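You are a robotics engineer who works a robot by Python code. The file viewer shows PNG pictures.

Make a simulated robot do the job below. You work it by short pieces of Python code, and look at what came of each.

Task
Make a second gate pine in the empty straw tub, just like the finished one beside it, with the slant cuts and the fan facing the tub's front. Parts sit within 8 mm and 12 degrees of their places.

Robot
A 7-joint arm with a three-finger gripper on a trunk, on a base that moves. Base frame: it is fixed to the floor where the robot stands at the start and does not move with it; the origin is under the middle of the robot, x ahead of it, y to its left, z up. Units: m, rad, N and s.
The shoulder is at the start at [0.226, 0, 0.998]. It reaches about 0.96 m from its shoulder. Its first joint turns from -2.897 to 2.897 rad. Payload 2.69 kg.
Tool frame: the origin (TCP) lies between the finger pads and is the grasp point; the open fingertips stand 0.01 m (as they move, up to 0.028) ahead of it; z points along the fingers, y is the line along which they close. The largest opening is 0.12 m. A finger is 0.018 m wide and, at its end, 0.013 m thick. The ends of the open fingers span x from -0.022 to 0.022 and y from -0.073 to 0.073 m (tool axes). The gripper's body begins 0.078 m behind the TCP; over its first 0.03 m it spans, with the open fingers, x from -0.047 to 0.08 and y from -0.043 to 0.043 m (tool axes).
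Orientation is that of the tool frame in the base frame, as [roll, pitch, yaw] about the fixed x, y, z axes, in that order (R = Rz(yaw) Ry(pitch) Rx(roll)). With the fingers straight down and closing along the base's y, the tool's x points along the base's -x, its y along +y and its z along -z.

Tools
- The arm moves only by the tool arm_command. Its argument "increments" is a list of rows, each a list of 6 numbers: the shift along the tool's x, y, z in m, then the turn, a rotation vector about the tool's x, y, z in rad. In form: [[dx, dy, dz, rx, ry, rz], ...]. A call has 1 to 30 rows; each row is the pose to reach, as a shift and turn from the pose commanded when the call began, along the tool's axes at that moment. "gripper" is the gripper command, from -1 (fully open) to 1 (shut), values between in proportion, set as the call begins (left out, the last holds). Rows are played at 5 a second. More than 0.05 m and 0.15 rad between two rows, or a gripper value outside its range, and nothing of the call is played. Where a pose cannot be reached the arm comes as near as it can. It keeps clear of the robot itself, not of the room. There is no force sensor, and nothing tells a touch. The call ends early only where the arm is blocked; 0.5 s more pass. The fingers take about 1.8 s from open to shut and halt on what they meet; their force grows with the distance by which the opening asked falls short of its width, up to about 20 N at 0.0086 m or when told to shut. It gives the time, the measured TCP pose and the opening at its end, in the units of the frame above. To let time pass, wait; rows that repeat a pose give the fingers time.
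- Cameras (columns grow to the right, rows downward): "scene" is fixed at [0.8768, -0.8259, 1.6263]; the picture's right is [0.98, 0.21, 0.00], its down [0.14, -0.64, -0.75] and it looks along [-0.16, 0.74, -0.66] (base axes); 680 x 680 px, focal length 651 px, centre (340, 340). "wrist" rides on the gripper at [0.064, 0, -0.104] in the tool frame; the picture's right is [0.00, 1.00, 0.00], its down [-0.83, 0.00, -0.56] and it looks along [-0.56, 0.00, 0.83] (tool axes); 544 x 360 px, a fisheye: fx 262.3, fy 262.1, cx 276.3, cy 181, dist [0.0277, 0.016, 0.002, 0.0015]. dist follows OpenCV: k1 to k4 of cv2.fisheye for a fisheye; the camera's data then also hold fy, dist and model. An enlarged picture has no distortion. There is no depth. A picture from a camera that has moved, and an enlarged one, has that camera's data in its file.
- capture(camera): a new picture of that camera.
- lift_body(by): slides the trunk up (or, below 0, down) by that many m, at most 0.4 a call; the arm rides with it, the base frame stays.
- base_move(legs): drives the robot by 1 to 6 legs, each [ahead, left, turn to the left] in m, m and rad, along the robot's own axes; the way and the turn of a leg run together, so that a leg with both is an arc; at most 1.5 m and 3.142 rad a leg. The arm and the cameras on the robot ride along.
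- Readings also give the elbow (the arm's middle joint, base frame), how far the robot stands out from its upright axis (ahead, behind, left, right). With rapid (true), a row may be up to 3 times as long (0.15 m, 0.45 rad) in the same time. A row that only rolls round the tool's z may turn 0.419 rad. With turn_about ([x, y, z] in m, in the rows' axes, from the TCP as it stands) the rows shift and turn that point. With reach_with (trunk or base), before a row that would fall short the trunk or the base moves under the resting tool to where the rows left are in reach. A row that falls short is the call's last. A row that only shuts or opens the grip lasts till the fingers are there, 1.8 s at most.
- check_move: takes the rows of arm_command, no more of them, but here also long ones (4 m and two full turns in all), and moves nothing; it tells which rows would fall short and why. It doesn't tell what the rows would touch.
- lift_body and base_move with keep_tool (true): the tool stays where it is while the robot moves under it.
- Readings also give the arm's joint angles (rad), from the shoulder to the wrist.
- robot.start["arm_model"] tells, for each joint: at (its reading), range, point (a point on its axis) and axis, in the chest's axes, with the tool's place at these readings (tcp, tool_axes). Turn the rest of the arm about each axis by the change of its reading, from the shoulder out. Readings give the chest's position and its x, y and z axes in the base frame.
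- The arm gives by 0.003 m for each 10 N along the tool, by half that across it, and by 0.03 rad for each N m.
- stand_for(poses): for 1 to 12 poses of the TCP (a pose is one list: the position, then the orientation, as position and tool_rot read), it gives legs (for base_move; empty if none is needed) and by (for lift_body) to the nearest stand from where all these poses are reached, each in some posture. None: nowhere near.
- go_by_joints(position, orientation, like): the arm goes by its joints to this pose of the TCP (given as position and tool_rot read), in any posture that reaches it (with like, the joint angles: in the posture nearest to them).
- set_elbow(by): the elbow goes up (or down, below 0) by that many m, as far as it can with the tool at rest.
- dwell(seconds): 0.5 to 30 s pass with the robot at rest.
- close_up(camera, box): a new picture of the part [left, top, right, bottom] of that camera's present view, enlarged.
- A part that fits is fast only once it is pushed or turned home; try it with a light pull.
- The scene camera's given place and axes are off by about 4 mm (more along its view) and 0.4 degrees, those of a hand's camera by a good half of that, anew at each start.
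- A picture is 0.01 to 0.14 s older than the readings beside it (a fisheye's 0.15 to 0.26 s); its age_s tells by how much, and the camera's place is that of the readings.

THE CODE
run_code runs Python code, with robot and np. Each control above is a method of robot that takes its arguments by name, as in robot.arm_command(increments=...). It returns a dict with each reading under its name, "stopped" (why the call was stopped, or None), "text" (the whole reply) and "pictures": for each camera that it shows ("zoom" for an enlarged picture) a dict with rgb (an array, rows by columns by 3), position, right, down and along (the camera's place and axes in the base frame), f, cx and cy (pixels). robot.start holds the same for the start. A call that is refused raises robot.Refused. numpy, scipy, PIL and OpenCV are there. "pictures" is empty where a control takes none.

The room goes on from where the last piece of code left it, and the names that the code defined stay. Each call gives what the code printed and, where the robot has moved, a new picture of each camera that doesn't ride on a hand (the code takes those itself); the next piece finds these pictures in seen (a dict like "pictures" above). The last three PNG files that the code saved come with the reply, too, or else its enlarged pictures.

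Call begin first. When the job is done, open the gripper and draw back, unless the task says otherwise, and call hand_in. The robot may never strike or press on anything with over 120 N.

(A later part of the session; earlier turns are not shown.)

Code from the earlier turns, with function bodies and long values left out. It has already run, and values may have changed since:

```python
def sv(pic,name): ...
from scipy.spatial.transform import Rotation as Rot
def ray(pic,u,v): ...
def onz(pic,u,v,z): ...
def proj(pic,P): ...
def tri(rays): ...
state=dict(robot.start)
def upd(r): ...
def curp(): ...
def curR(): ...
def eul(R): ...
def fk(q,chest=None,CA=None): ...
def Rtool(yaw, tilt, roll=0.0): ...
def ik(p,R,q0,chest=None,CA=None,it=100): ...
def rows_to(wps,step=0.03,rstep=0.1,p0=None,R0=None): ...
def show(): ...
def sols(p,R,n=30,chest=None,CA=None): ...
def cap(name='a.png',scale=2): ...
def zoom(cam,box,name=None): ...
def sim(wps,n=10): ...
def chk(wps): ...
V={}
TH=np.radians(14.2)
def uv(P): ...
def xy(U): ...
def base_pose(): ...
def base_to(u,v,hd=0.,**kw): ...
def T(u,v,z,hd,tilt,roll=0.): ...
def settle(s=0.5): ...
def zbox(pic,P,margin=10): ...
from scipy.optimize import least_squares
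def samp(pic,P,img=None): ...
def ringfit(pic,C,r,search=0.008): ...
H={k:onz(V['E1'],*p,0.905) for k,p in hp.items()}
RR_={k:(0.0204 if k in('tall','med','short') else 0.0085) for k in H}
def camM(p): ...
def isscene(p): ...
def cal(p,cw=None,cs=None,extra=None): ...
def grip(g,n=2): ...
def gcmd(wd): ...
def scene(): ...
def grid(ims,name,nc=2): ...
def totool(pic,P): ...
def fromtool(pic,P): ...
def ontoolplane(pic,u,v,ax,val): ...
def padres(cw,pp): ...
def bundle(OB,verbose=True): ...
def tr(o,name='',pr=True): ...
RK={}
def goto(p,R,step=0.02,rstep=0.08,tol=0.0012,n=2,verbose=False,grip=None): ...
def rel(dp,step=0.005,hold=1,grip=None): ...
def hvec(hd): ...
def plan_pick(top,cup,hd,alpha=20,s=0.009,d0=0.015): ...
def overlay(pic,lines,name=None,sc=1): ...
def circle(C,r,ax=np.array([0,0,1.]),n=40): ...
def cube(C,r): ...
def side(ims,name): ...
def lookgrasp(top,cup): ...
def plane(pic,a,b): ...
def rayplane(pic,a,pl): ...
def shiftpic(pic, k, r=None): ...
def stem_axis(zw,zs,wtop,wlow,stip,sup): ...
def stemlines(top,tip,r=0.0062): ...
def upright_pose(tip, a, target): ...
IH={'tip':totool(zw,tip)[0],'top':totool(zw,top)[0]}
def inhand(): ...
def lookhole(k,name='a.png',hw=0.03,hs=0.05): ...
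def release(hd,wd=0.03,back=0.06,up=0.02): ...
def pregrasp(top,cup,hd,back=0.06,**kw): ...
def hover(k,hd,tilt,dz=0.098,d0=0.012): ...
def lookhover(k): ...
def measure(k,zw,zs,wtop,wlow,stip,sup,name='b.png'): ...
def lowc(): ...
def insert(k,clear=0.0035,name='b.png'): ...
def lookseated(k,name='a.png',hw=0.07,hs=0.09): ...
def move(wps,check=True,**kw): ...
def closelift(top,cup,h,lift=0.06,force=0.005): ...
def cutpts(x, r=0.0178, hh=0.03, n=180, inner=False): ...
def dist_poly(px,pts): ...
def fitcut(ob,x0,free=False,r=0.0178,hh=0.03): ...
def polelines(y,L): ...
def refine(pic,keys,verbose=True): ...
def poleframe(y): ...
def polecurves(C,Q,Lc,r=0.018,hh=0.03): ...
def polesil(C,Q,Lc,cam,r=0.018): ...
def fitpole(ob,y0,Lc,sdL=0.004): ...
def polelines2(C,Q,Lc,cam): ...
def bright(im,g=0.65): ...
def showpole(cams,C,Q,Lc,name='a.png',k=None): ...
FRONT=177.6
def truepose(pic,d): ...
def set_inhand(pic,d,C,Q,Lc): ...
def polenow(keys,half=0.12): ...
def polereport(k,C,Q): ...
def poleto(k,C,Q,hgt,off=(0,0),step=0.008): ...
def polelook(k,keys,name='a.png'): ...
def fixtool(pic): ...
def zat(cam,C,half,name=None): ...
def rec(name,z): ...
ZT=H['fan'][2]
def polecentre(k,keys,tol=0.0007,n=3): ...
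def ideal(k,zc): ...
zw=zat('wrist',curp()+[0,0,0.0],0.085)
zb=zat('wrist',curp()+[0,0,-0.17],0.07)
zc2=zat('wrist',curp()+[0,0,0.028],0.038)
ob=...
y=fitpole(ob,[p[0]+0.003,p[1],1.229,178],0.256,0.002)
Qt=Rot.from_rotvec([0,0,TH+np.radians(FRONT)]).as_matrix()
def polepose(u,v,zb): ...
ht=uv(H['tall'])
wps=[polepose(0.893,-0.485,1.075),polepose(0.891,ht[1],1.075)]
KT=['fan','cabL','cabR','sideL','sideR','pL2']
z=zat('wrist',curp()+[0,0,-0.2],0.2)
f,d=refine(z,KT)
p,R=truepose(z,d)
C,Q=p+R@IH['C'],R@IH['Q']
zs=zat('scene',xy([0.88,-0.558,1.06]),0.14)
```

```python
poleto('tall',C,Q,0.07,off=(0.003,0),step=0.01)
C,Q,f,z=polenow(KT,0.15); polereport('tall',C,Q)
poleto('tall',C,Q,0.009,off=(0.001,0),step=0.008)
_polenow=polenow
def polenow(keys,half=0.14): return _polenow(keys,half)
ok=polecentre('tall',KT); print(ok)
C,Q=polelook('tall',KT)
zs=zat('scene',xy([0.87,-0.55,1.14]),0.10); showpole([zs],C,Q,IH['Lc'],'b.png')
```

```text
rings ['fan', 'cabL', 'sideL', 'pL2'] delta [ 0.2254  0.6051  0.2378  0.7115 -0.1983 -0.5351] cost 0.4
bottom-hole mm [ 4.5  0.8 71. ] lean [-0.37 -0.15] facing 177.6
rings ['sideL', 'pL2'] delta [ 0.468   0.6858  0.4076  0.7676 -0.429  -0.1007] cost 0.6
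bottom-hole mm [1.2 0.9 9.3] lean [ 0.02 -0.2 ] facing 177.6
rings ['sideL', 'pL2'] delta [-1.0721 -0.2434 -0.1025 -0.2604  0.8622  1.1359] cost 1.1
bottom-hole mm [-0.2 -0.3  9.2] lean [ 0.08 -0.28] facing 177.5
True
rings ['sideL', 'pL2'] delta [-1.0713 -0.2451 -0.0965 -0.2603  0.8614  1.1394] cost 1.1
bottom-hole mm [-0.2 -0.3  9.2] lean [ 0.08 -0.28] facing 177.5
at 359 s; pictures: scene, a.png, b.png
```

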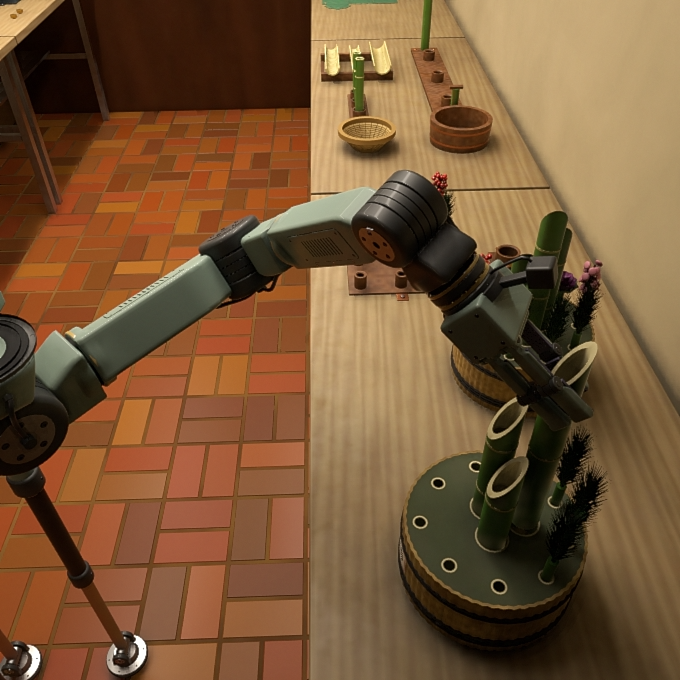

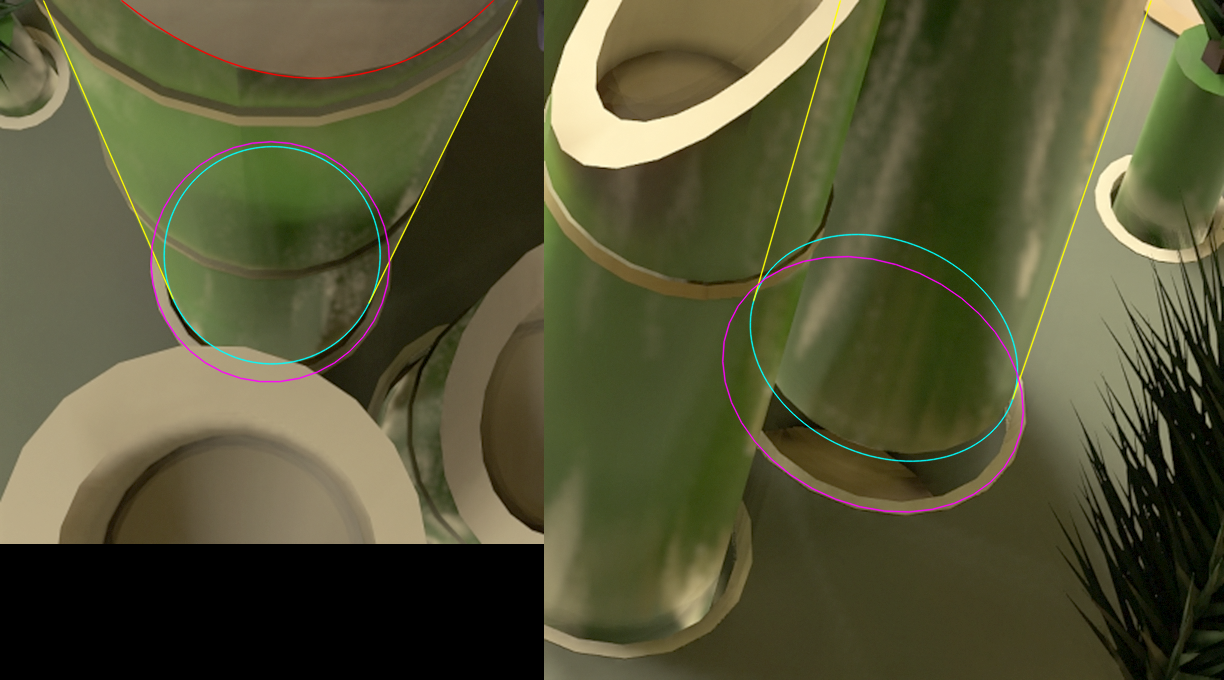

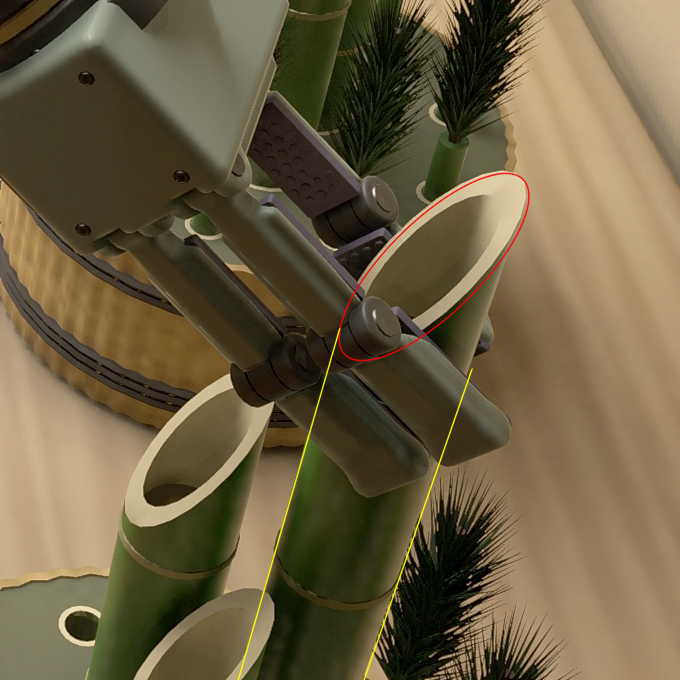

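```python
def box(x,y,z,n=7): return np.stack(np.meshgrid(np.linspace(*x,n),np.linspace(*y,n),np.linspace(*z,3*n)),-1).reshape(-1,3)
def handpts(wd):
    w=wd/2; P=[]
    for xr,sg in(((-0.009,0.009),-1),((0.004,0.022),1),((-0.022,-0.004),1)):
        P.append(box(xr,(sg*w,sg*(w+0.014)),(-0.021,0.028)))
        P.append(box((xr[0]-0.002,xr[1]+0.002),(sg*(w+0.002),sg*(w+0.018)),(-0.036,-0.02)))
        b=box(xr,(-0.008,0.008),(-0.08,-0.03)); t=(b[:,2]+0.08)/0.05; b[:,1]+=sg*(0.03*(1-t)+(w+0.01)*t); P.append(b)
    P.append(box((-0.025,0.025),(-0.043,0.043),(-0.135,-0.078),9)); P.append(box((-0.047,-0.02),(-0.02,0.02),(-0.135,-0.09))); P.append(box((0.05,0.092),(-0.017,0.017),(-0.125,-0.09)))
    return np.vstack(P)
def poledist(P,k,zc):
    L=(P-(H[k]+[0,0,zc-ZT]))@Qt; dr=np.hypot(L[:,0],L[:,1])-0.018; dp=(L[:,2]+L[:,0]*0.03/0.018)*0.5145
    return np.maximum(dr,dp).min()
p,R=polepose(ht[0],ht[1],1.130-IH['Lc'])
for wd in (0.035,0.05):
    P=p+handpts(wd)@R.T; print(wd,poledist(P,'med',1.08),poledist(P,'short',1.03),'lowest',P[:,2].min())
rel([0,0,-0.021],step=0.003,hold=2); settle(); print(state['opening'])
C,Q=polelook('tall',KT)
```

```text
0.035 0.0022983778377034525 0.0044989885809484315 lowest 1.0662192096203766
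0.05 0.006940478685286591 0.0046734109732140166 lowest 1.0663075450237771
0.035
rings ['sideL', 'pL2'] delta [-1.0258  0.0873 -0.1977  0.0164  0.8585  0.3863] cost 0.7
bottom-hole mm [ -0.1  -0.3 -11.9] lean [ 0.13 -0.25] facing 177.6
at 361 s; pictures: scene, a.png
```

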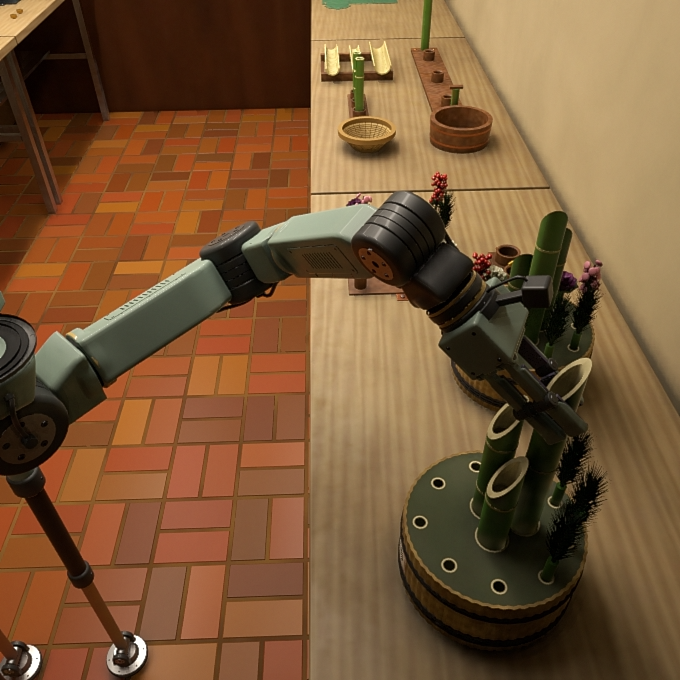

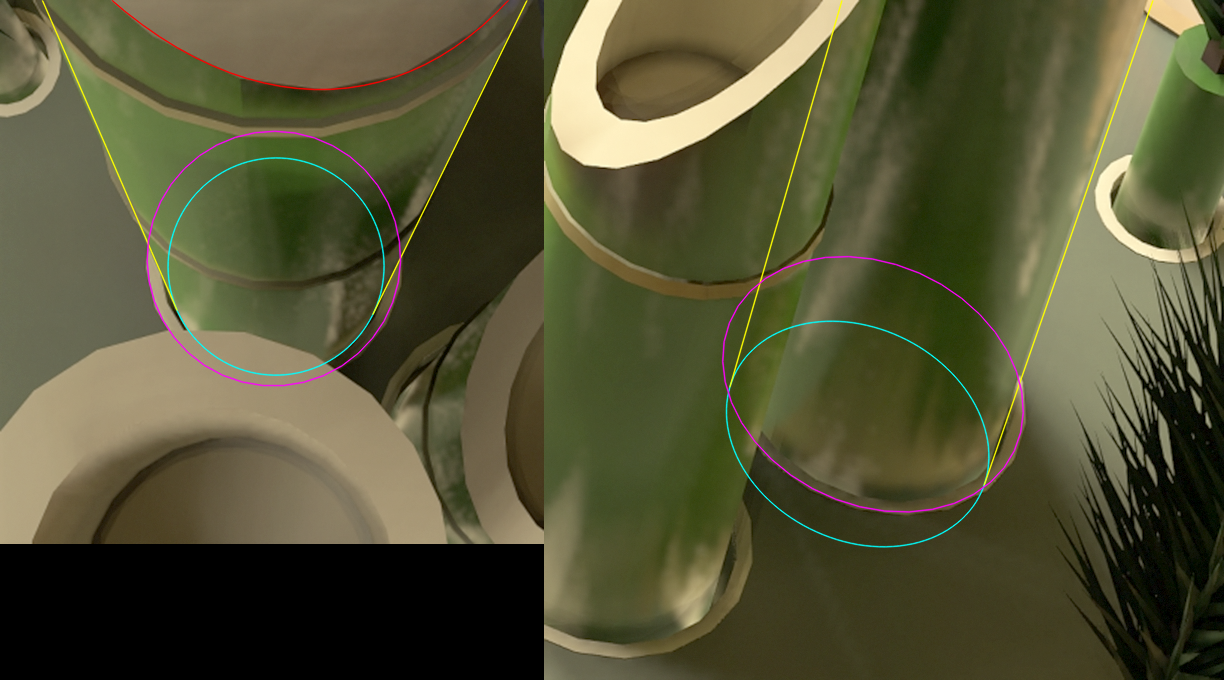

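```python
rel([0,0,-0.022],step=0.003,hold=2); settle(); print(state['opening'])
C,Q=polelook('tall',KT,'b.png'); print('centre z',C[2])
assert abs(C[2]-1.134)<0.003
grip(gcmd(0.040),n=3); grip(gcmd(0.052),n=2); settle()
rel([0,0,0.03],step=0.01); rel(-0.10*curR()[:,2],step=0.015); settle(); show()
grip(-1); settle()
z=zat('wrist',xy([0.86,-0.555,1.02]),0.16); zs=zat('scene',xy([0.86,-0.555,1.04]),0.15)
f,d=refine(z,KT)
ims=[]
for c in (f(z),cal(zs)):
    c=dict(c); c['rgb']=bright(c['rgb']); L=[]
    for k,zc_ in(('short',1.03),('med',1.08),('tall',1.13)): L+=polelines2(*ideal(k,zc_),zc_-ZT,c)[:1]
    ims.append(overlay(c,L))
side(ims,'a.png')
```

```text
0.035
rings ['sideL'] delta [-0.9163 -0.1429  0.0303 -0.1013  0.7143  0.3035] cost 0.5
bottom-hole mm [ -0.6  -0.2 -34.2] lean [ 0.02 -0.15] facing 177.7
centre z 1.1335713536809795
t 369.7 p [ 0.9156 -0.3072  1.1985] rot [ 3.122 -0.874 -0.192] open 0.0525 q [-0.885  1.745  0.84   1.792  1.651  1.471 -0.522] elbow [0.5325, -0.0778, 1.1237] base [0.1434, -0.4384, 0.242]
rings ['fan', 'cabL', 'cabR', 'sideL', 'sideR', 'pL2'] delta [ 0.3207  0.4626 -0.1664  0.4878 -0.3629  0.4612] cost 0.3
at 372 s; pictures: scene, b.png, a.png
```

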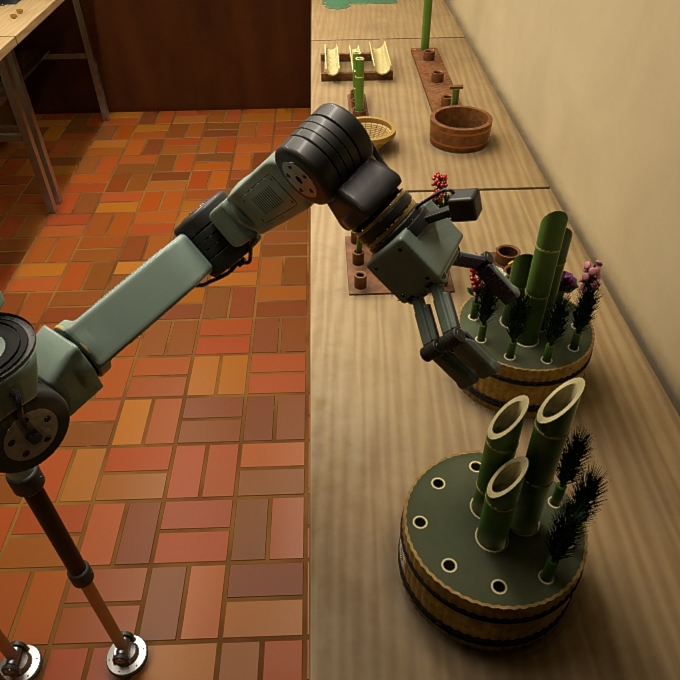

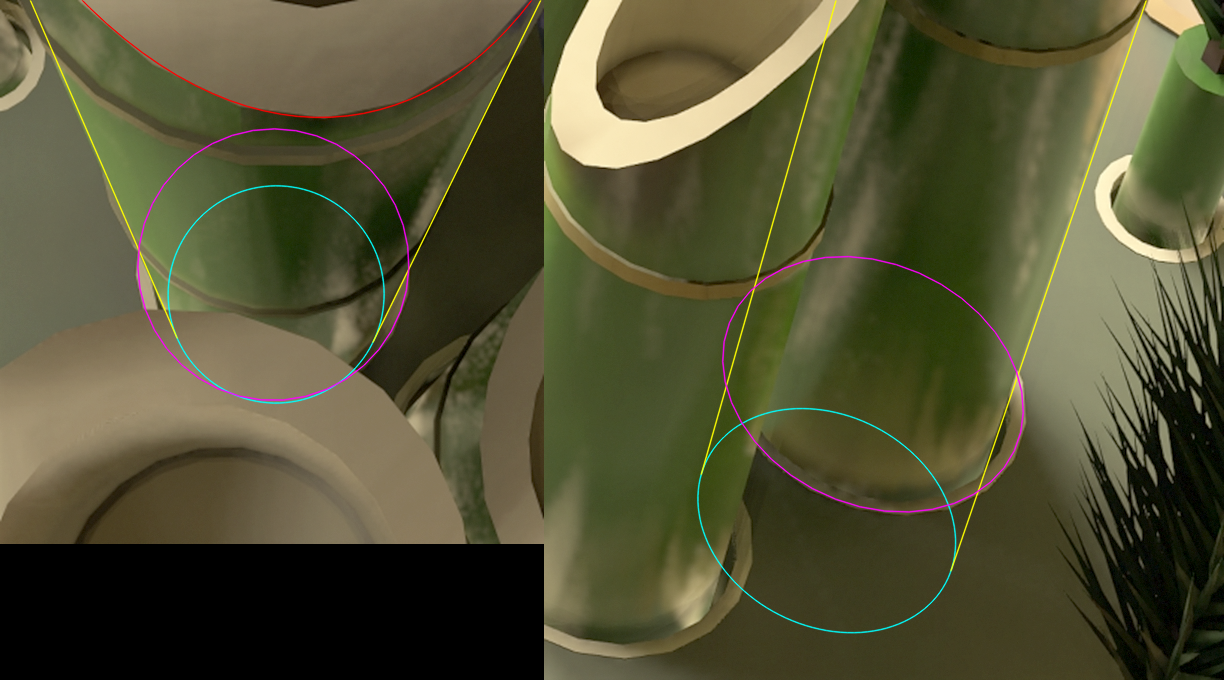

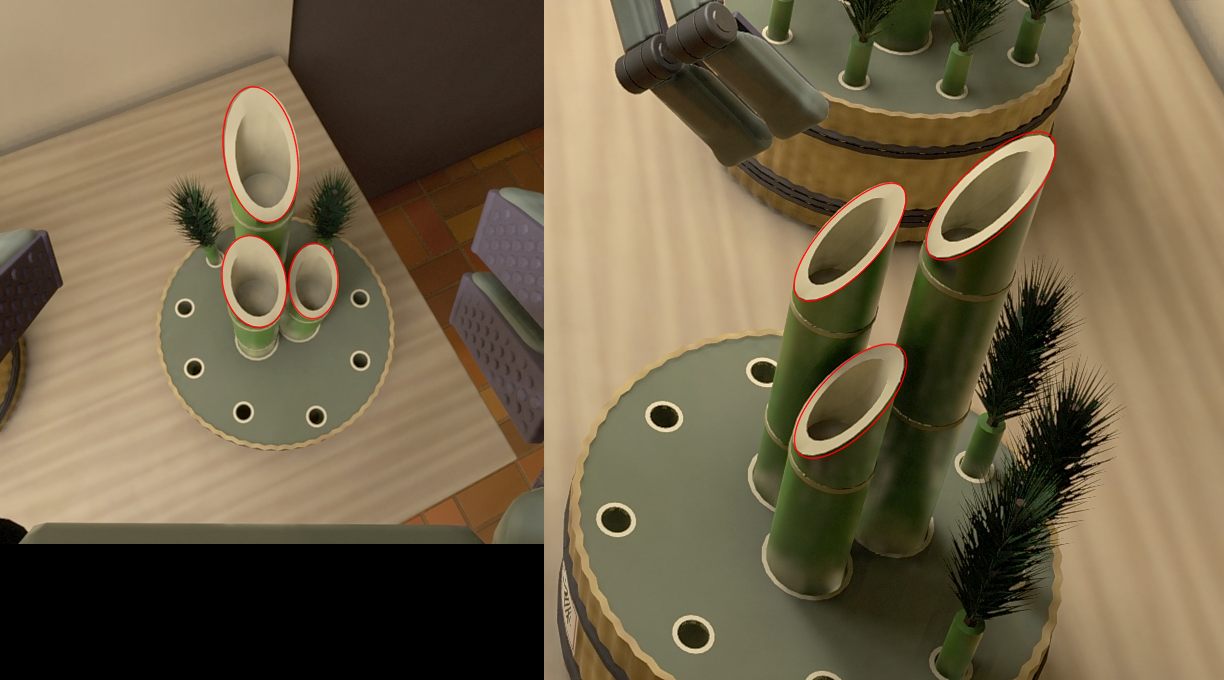

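```python
RK['top22']=tr([('SR2',541,134),('R5',177,148),('B0b',209,361)],'top22')
RK['cup22']=tr([('SR2',520,227),('B0b',254,485)],'cup22')
RK['top21']=tr([('SR2',575,258),('R5',286,148),('B0b',367,217)],'top21')
RK['cup21']=tr([('SR2',549,355),('R5',283,190),('B0b',387,348)],'cup21')
wps=[T(0.72,-0.42,1.14,-30,25)]
sim(wps); move(wps,grip=gcmd(0.032))
base_to(-0.02,0.15); print(uv(curp()))
pg,Rg,h,l=pregrasp(RK['top22'],RK['cup22'],-40,s=0.0145,d0=0.014)
wps=[T(0.76,0.32,1.08,-38,25),(pg-0.08*h+[0,0,0.05],Rg)]
sim(wps); move(wps)
goto(pg-0.05*h+[0,0,0.005],Rg,verbose=True,n=1); settle()
zw,zs=lookgrasp(RK['top22'],RK['cup22'])
```

```text
top22 [0.8992 0.2479 0.878 ] [1.2 1.6 1.3]
cup22 [0.8945 0.2523 0.8367] [0.4 0.4]
top21 [0.8981 0.1634 0.8787] [0.4 0.9 0.7]
cup21 [0.8934 0.1666 0.8352] [1.2 1.8 1.6]
[-1.2707  1.3057  0.7171  2.2483  1.6566  1.3349 -0.3436] 0.0 [ 0.4043 -0.0304  0.9674]
err mm [-1.0298  1.7457  2.7   ] deg [0.021  0.0217 0.3036]
t 373.1 p [ 0.8    -0.2288  1.1427] rot [-3.141 -1.134 -0.271] open 0.0318 q [-1.267  1.323  0.703  2.234  1.646  1.342 -0.347] elbow [0.4076, -0.029, 0.9698] base [0.1434, -0.4385, 0.242]
base uv [-0.0211  0.1495  0.    ] -0.2902094683883868 stopped None
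[0.669  0.186  1.1416]
grasp [0.8885 0.2574 0.8698] lean 7.150466716238915
[-1.2445  1.1848  0.7401  1.762   1.4954  1.344   0.3207] 0.0 [0.2153 0.5345 0.9204]
[-1.1773  0.9811  0.8991  1.6206  1.6256  1.2271  0.5868] 0.0 [0.237  0.4981 0.8498]
err mm [ 0.3888  0.6197 -1.5434] deg [-0.1658  0.0523  0.0817]
t 381.2 p [0.7266 0.5029 0.9183] rot [ 3.135 -1.098 -0.443] open 0.0318 q [-1.183  0.986  0.909  1.616  1.614  1.22   0.59 ] elbow [0.2348, 0.5015, 0.8502] base [-0.0542, 0.1419, 0.243]
goto err mm [ 0.4 -2.1  1. ] deg [ 0.27  0.03 -0.58]
at 383 s; pictures: scene, a.png
```

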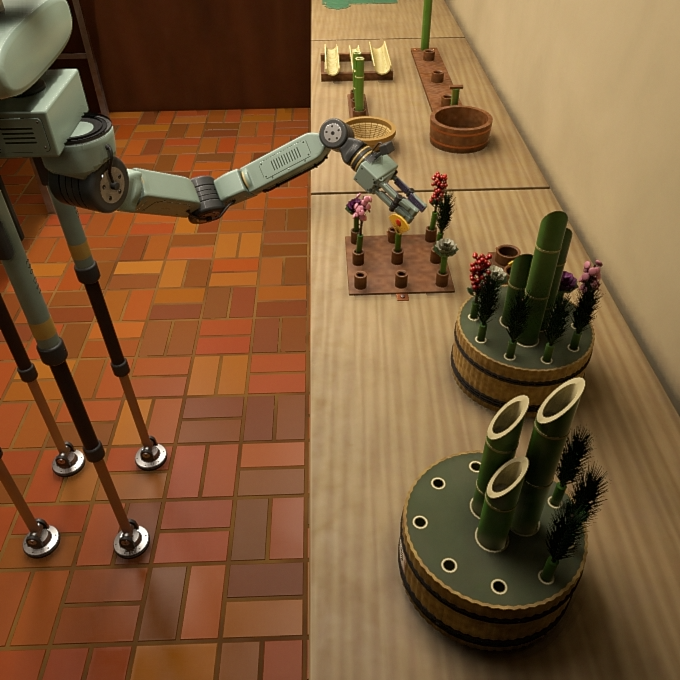

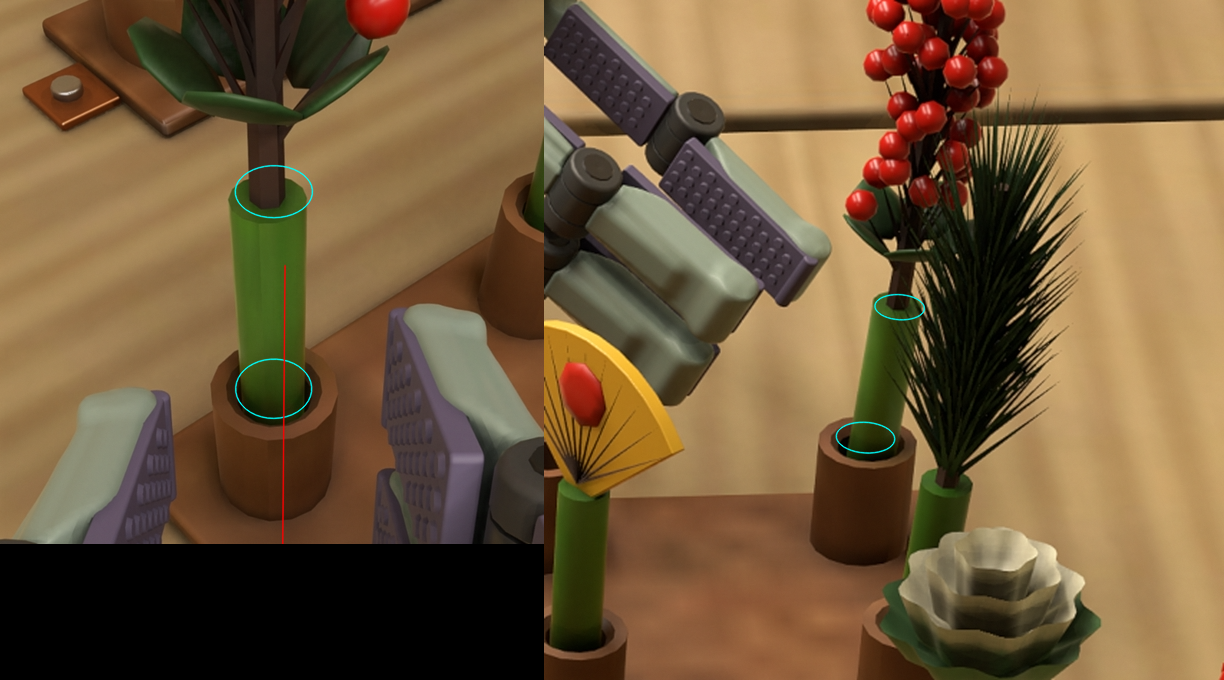

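```python
V['B2z']=zw
RK['top22']=tr([('SR2',541,134),('R5',177,148),('B0b',209,361),('B2z',267,199)],'top22')
def lookgrasp(top,cup):
    zw=zat('wrist',(top+cup)/2,0.045); zs=zat('scene',(top+cup)/2+[0,0,0.01],0.09)
    tl=[(fromtool(zw,[[0.03,0,0.015],[-0.05,0,0.04]]),(255,0,0))]
    L=[(circle(cup,0.009),(0,255,255)),(circle(top,0.0063),(0,255,255))]
    print('cup in tool',totool(zw,cup)[0],'top in tool',totool(zw,top)[0],'low corner z',fromtool(zw,[[-0.022,0,0.028]])[0][2])
    side([overlay(zw,L+tl),overlay(zs,L)],'a.png'); return zw,zs
pg,Rg,h,l=pregrasp(RK['top22'],RK['cup22'],-40,s=0.014,d0=0.014)
goto(pg,Rg,step=0.01,verbose=True,n=1); settle()
zw,zs=lookgrasp(RK['top22'],RK['cup22'])
```

```text
top22 [0.8994 0.2484 0.8775] [1.3 2.  0.6 1. ]
grasp [0.8885 0.2574 0.8699] lean 6.994962721116648
goto err mm [ 0.4 -0.1  0.2] deg [0.16 0.06 0.25]
cup in tool [-0.0262  0.0002  0.0214] top in tool [0.013  0.0001 0.0085] low corner z 0.8374782232153677
at 386 s; pictures: scene, a.png
```

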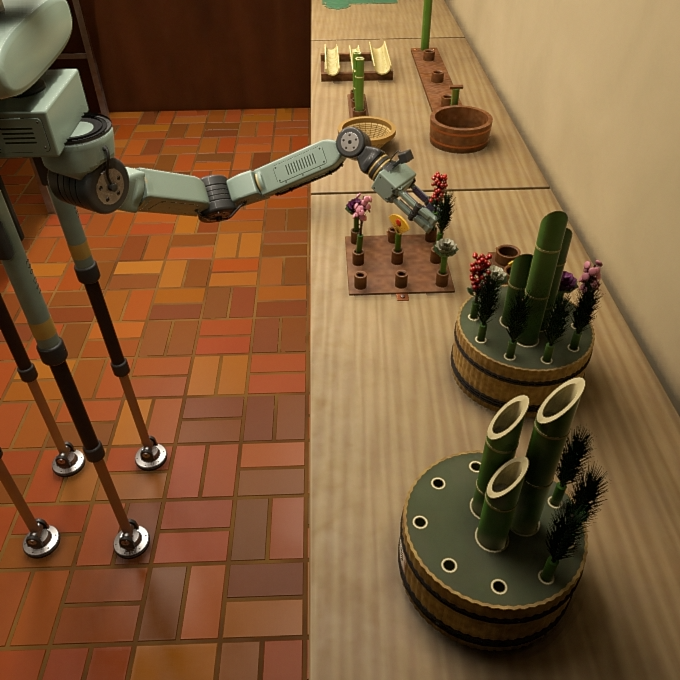

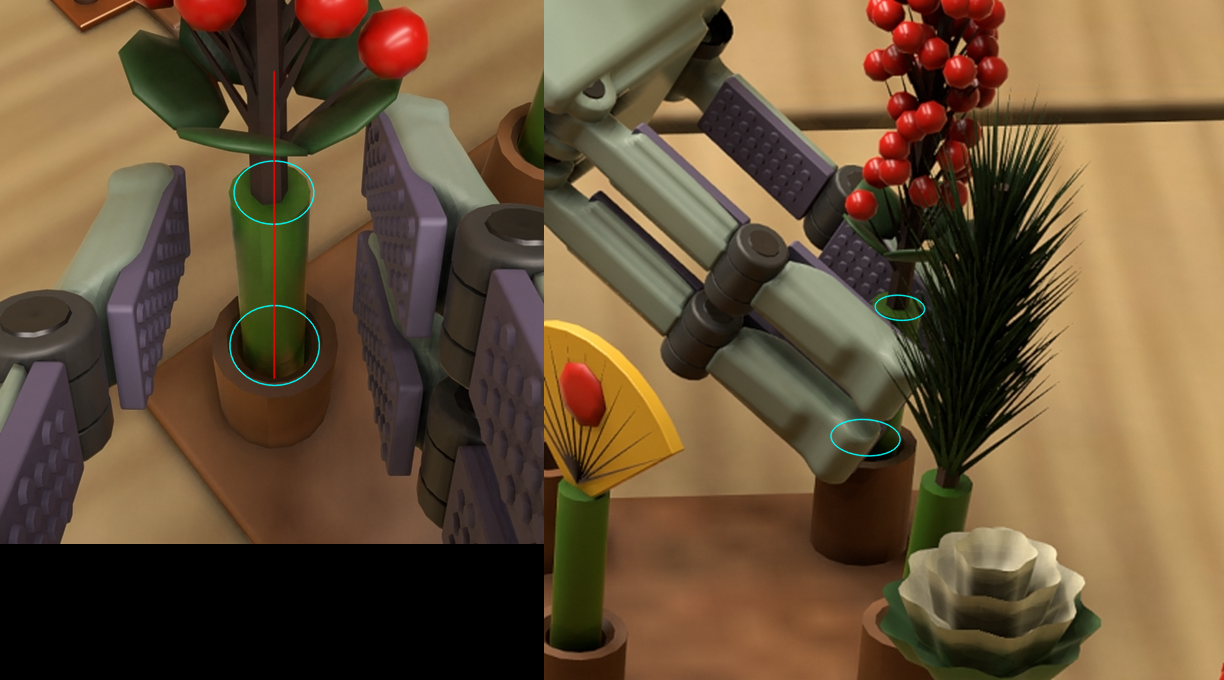

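```python
zw,zs=closelift(RK['top22'],RK['cup22'],h)
```

```text
0.0136
0.0136
at 392 s; pictures: scene, a.png
```

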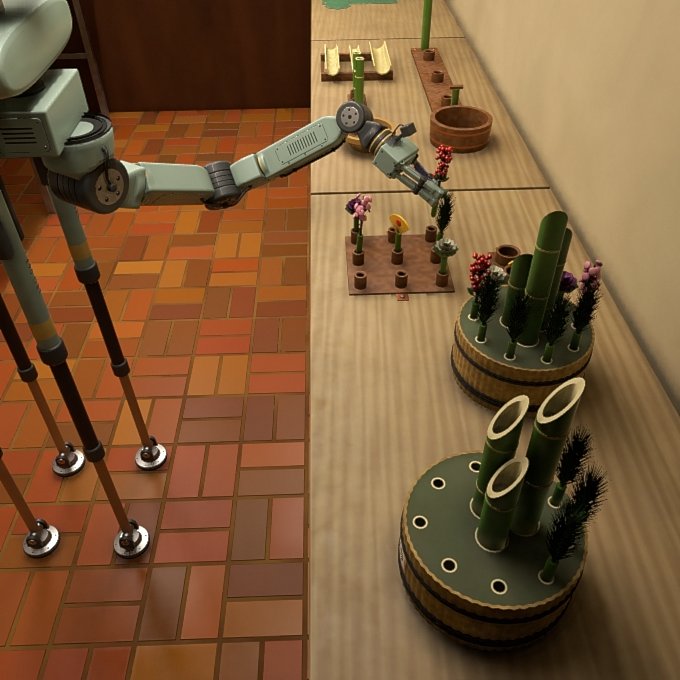

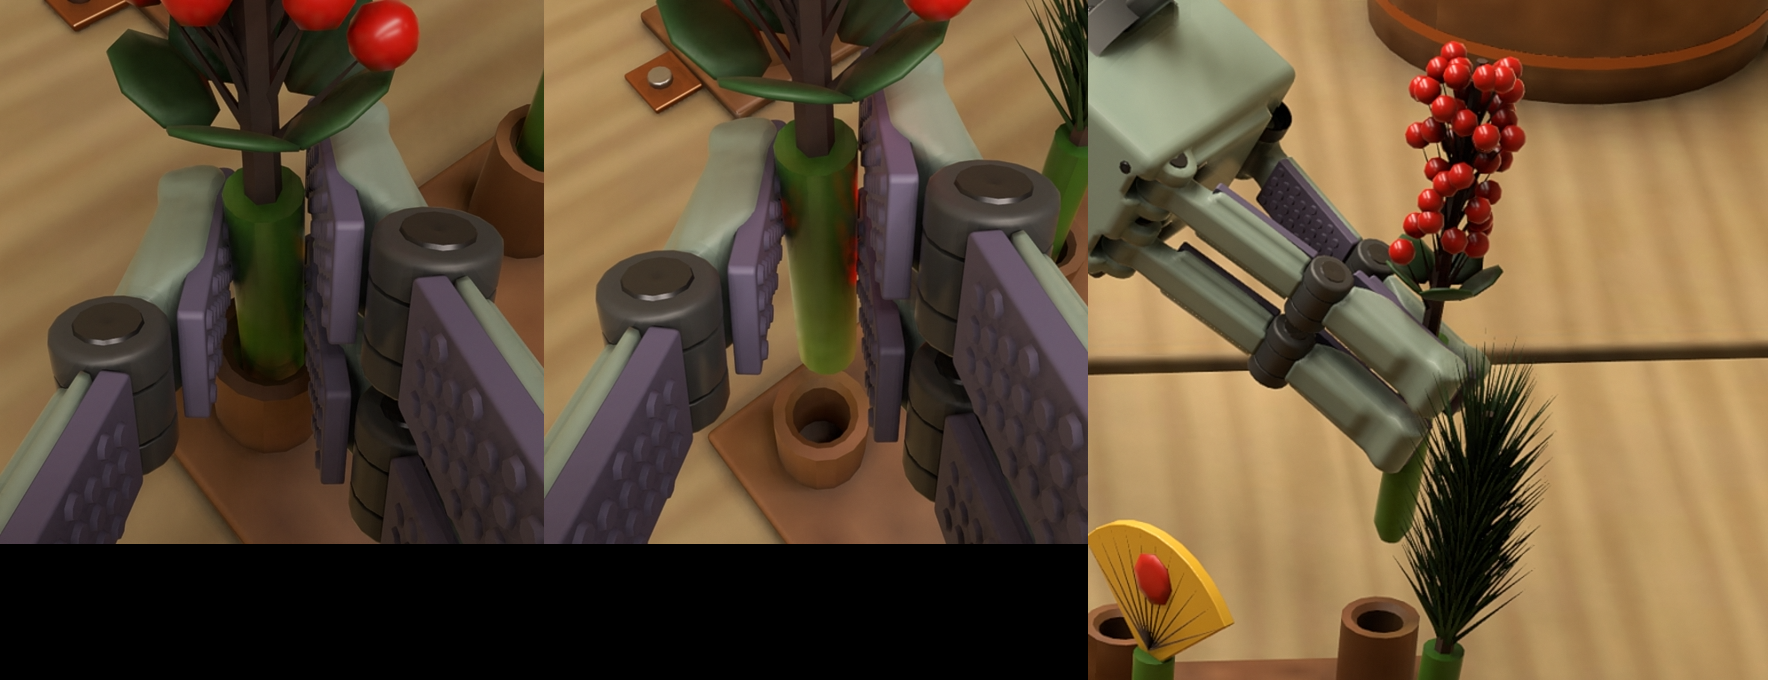

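```python
wps=[(curp()-0.02*h+[0,0,0.08],curR()),T(0.82,0.28,1.11,-35,22),T(0.70,0.12,1.10,-15,20)]
sim(wps); move(wps,step=0.025)
r=upd(robot.set_elbow(by=0.12)); show()
base_to(-0.05,-0.35)
wps=[T(0.70,-0.58,1.04,-10,19),T(0.76,-0.632,1.015,-10,19),hover('sideR',-10,19)]
sim(wps); move(wps,step=0.025); settle(); print(state['opening'])
def lookhover(k):
    C=curp()+0.015*curR()[:,2]+[0,0,-0.033]
    zw=zat('wrist',C,0.05); zs=zat('scene',C+[0,0,0.02],0.085); side([bright(zw['rgb'],0.8),bright(zs['rgb'],0.8)],'a.png'); return zw,zs
zw,zs=lookhover('sideR')
```

```text
[-1.0074  1.1844  0.839   1.498   1.6106  1.2057  0.4506] 0.0001 [0.2957 0.5114 0.9179]
[-1.1018  1.2555  0.7498  1.6845  1.607   1.2293  0.2235] 0.0 [0.2649 0.5307 0.9447]
[-1.0842  1.3002  0.901   2.4241  2.2326  1.4342 -0.8108] 0.0 [0.2749 0.5304 0.9566]
err mm [-0.6749 -0.0486 -0.9   ] deg [ 0.2922  0.2072 -0.191 ]
t 396.6 p [0.6485 0.288  1.0991] rot [-3.127 -1.218 -0.031] open 0.0136 q [-1.086  1.304  0.892  2.419  2.218  1.435 -0.799] elbow [0.2788, 0.5293, 0.9534] base [-0.0542, 0.1419, 0.243]
t 397.9 p [0.6494 0.2878 1.0988] rot [-3.127 -1.218 -0.033] open 0.0136 q [-1.304  1.625  1.079  2.426  2.152  1.108 -1.037] elbow [0.2044, 0.5511, 1.0714] base [-0.0541, 0.1419, 0.243]
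base uv [-0.0492 -0.349   0.    ] 0.15307557425933935 stopped None
[-0.5901  1.7503  1.408   2.2682  2.5675  1.5217 -1.5461] 0.0 [ 0.5191 -0.0543  1.1054]
[-0.426   1.7172  1.5118  2.0237  2.6508  1.4281 -1.5335] 0.0001 [ 0.5571 -0.0989  1.0901]
[-0.3783  1.6969  1.5403  1.8172  2.6655  1.2802 -1.4693] 0.0001 [ 0.5671 -0.1128  1.0819]
err mm [ 2.4129  0.0076 -0.1953] deg [-0.0076 -0.0475  0.0078]
t 406.3 p [ 0.9577 -0.4177  1.0092] rot [ 3.141 -1.24   0.074] open 0.0136 q [-0.372  1.689  1.529  1.805  2.665  1.278 -1.454] elbow [0.566, -0.1148, 1.0756] base [0.0334, -0.3473, 0.25]
0.0136
at 407 s; pictures: scene, a.png
```

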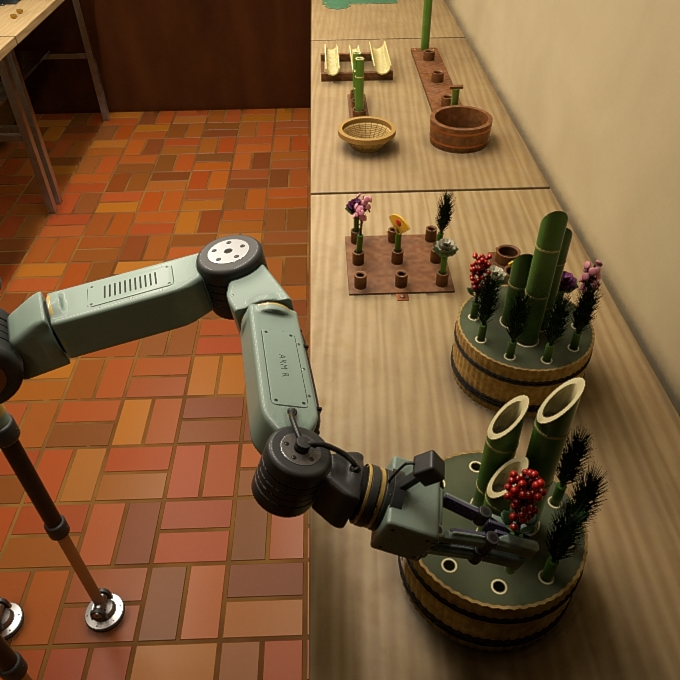

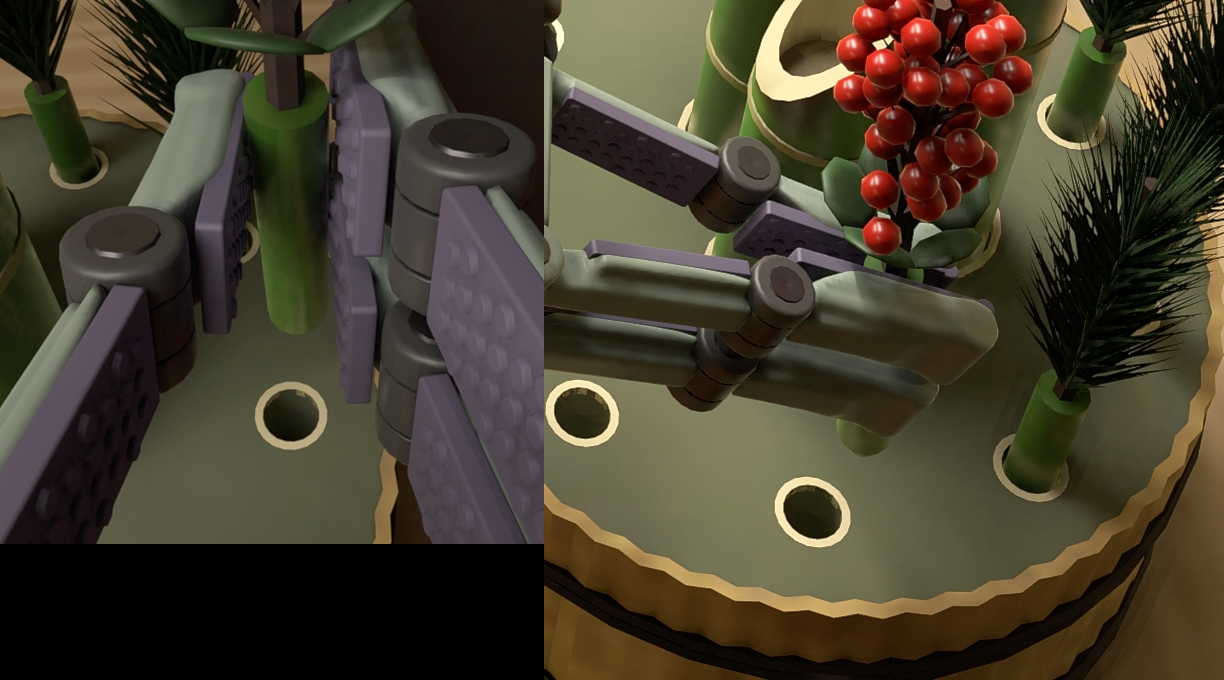

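```python
def ringfit(pic,C,r,search=0.008):
    img=pic['rgb'].astype(float); g=img[...,0]+0.5*img[...,1]-0.5*np.clip(img[...,2]-img[...,1],0,None)*4
    an=np.linspace(0,2*np.pi,60,endpoint=False); D=np.stack([np.cos(an),np.sin(an),0*an],1)
    o=np.arange(-search,search+1e-9,0.0004); G=np.stack(np.meshgrid(o,o,[0.]),-1).reshape(-1,3)
    S=lambda rr:samp(pic,C+G[:,None,:]+rr*D[None],g)
    sc=np.clip(S(r)-np.maximum(S(r-0.002),S(r+0.002)),0,None).mean(1); c=C+G[np.argmax(sc)]
    for it in range(3):
        rr=np.linspace(r-0.0024,r+0.0024,33)
        pr=samp(pic,c+rr[None,:,None]*D[:,None,:],g)
        base=np.maximum(pr[:,:3].mean(1),pr[:,-3:].mean(1)); con=pr.max(1)-base
        wgt=np.clip(pr-(base+con/2)[:,None],0,None); wb=(wgt>0)
        wid=wb.sum(1)*(rr[1]-rr[0]); rm=(np.minimum(wgt,con[:,None]*0.25)*rr).sum(1)/np.maximum(np.minimum(wgt,con[:,None]*0.25).sum(1),1e-9)
        ok=(con>max(25,0.45*np.percentile(con,90)))&(wid>0.0014)&(wid<0.0032)
        if ok.sum()<18: return c,r,1.0
        s=least_squares(lambda x:(D[:,:2]@x+r-rm)[ok]*1000,[0,0],loss='soft_l1',f_scale=0.1).x
        c=c+np.r_[s,0]
    e=(D[:,:2]@s+r-rm)[ok]
    return c,r,float(np.median(np.abs(e)))*1.2
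ALLK=['fan','cabL','cabR','sideL','sideR','pL2']
def measure(k,zw,zs,wtop,wlow,stip,sup,name='b.png'):
    f,d=refine(zw,[k] if k else ALLK); cw_=f(zw); cs_=cal(zs)
    top,tip,a,L=stem_axis(cw_,cs_,wtop,wlow,stip,sup)
    print('L',round(L,4),'axis',np.degrees(uv(a))[:2],'tip-hole',uv(tip-H[k])*1000 if k else '')
    p,R=truepose(zw,d); IH['tip']=R.T@(tip-p);IH['top']=R.T@(top-p); print(IH['tip'],IH['top'])
    side([overlay(cw_,stemlines(top,tip)),overlay(cs_,stemlines(top,tip))],name)
    return top,tip,a
def stemnow(k,hw=0.035):
    z=zat('wrist',H[k]+[0,0,0.008],hw); f,d=refine(z,[k]); p,R=truepose(z,d)
    top,tip=p+R@IH['top'],p+R@IH['tip']; a=(top-tip)/np.linalg.norm(top-tip)
    low=min((p+R@np.array([-0.022,y,0.028]))[2] for y in(-0.02,0.02))-ZT
    print('tip-hole',np.round(uv(tip-H[k])*1000,1),'axis',np.round(np.degrees(uv(a))[:2],1),'finger clearance',round(low*1000,1))
    return top,tip,a,f(z),low,bool(np.any(d))
def stemto(k,tip,a,hgt,step=0.008):
    p,R=upright_pose(tip,a,H[k]+[0,0,hgt]); move([(p,R)],step=step,rstep=0.04,hold=2,verbose=False); settle()
def stemcentre(k,tol=0.0007,n=3,name='a.png'):
    for i in range(n+1):
        top,tip,a,c,low,seen_=stemnow(k); e=tip-H[k]; e[2]=0
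        if np.linalg.norm(e)<tol or i==n or not seen_: break
        rel(-e,hold=2); settle()
    zs=zat('scene',H[k]+[0,0,0.015],0.05); L=stemlines(top,tip)+[(circle(H[k],RR_[k]),(255,0,255))]
    side([overlay(c,L),overlay(zs,L)],name); return low
top,tip,a=measure('sideR',zw,zs,(286,100),(297,312),(318,446),(354,272))
assert a[2]>0.99
stemto('sideR',tip,a,0.006); low=stemcentre('sideR')
```

```text
no rings
L 0.0666 axis [-2.3337  2.1669] tip-hole [ 4.607  -5.3206 40.4614]
[-0.0495  0.001   0.0333] [ 0.0124 -0.0009  0.0088]
rings ['sideR'] delta [-0.1859 -0.0178 -0.0982 -0.004   0.054  -0.0022] cost 0.0
tip-hole [-0.2  3.2  7.1] axis [-0.1  0.1] finger clearance 34.1
rings ['sideR'] delta [-1.3184  0.7291 -0.6425  0.1846  0.3729  0.0443] cost 1.4
tip-hole [0.1 0.2 6.3] axis [-0.2  0.1] finger clearance 33.2
at 410 s; pictures: scene, b.png, a.png
```

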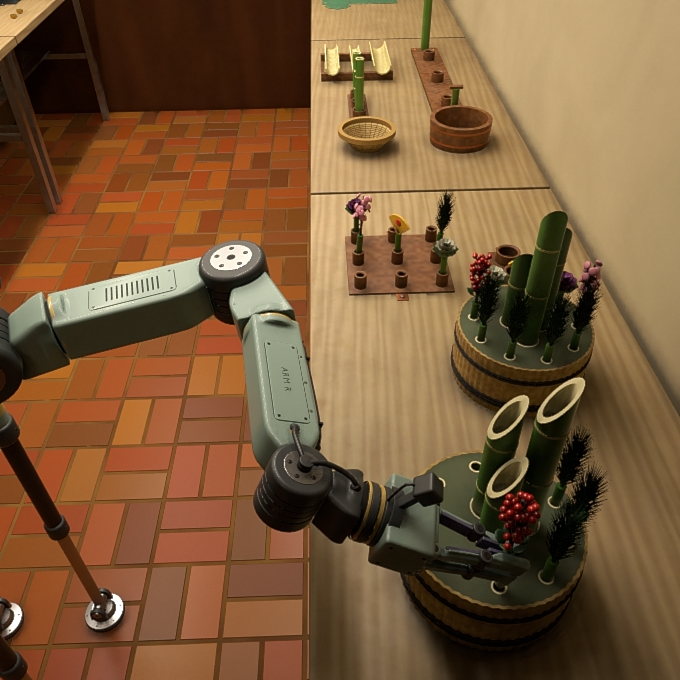

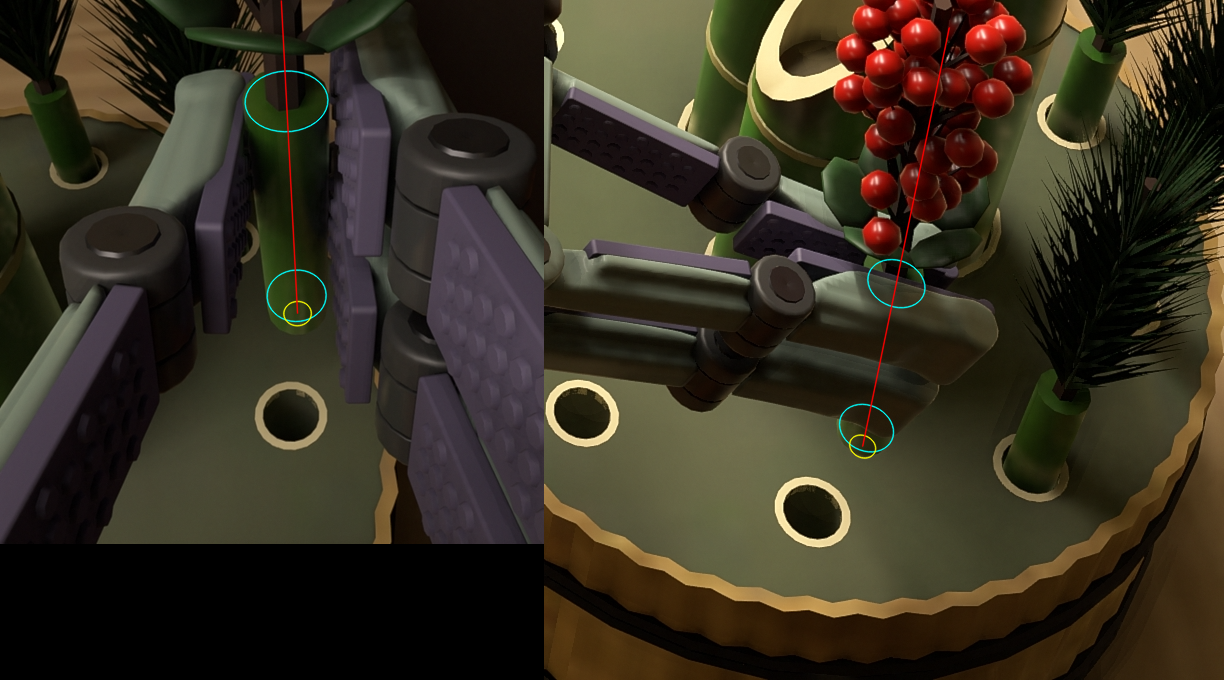

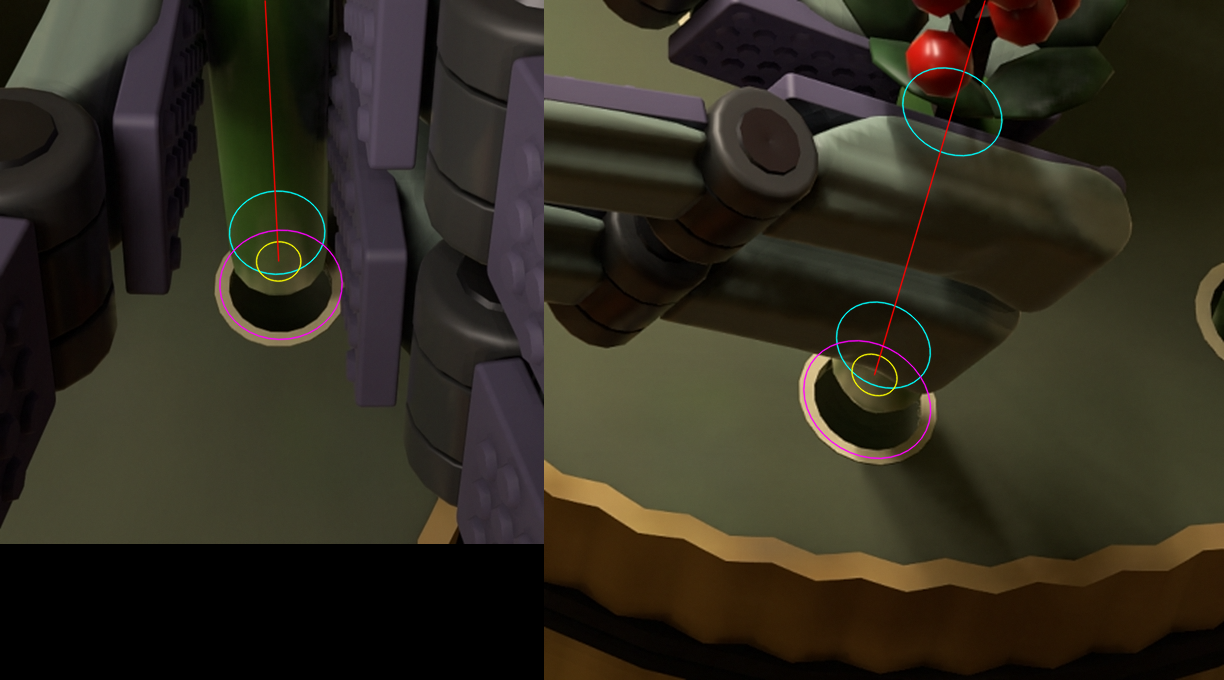

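```python
c=cal(zw); print(ringfit(c,H['sideR'],0.0085,search=0.008),H['sideR'])
import inspect
def refine(pic,keys,verbose=True):
    c=cal(pic); o=[]
    for k in keys:
        px=proj(c,H[k])[0]; Hh,Wd=c['rgb'].shape[:2]
        if not(15<px[0]<Wd-15 and 15<px[1]<Hh-15): continue
        cc,rr,sd=ringfit(c,H[k],RR_[k],search=0.007)
        if sd<0.0003: o.append((H[k],proj(c,cc)[0],k))
    piv=pic['tcp']
    def mk(d,c=c):
        q=dict(c); Q=Rot.from_rotvec(d[3:]).as_matrix(); q['position']=piv+Q@(c['position']-piv)+d[:3]; q['right'],q['down'],q['along']=(Q@camM(c)).T; return q
    if not o: print('no rings'); return (lambda p:cal(p)),np.zeros(6)
    s=least_squares(lambda d:np.concatenate([(proj(mk(d),P)[0]-px)*np.linalg.norm(P-c['position'])/c['f']/0.00015 for P,px,k in o]+[d/np.r_[[0.001]*3,[0.002]*3]]),np.zeros(6),x_scale=0.001)
    if verbose: print('rings',[a[2] for a in o],'delta',np.round(s.x*1000,1),'cost',round(s.cost,1))
    return (lambda p:mk(s.x,cal(p))),s.x
def insert2(k,low,clear=0.003,name='b.png'):
    o0=state['opening']; rel([0,0,-(low-clear)],step=0.004,hold=2); settle(); print('opening',o0,state['opening'])
    z=zat('wrist',H[k]+[0,0,0.02],0.04); zs=zat('scene',H[k]+[0,0,0.02],0.07)
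    top,tip=fromtool(z,[IH['top'],IH['tip']]); L=stemlines(top,tip)+[(circle(H[k],RR_[k]),(255,0,255))]
    print('tip-hole',uv(tip-H[k])*1000); side([overlay(z,L),overlay(zs,L)],name); return abs(o0-state['opening'])<0.0008
print(insert2('sideR',low))
```

```text
(array([ 0.9674, -0.4199,  0.9114]), 0.0085, 0.0003793820650275618) [ 0.9673 -0.4168  0.9114]
opening 0.0136 0.0136
tip-hole [  0.2219  -0.8393 -24.9259]
True
at 413 s; pictures: scene, b.png
```

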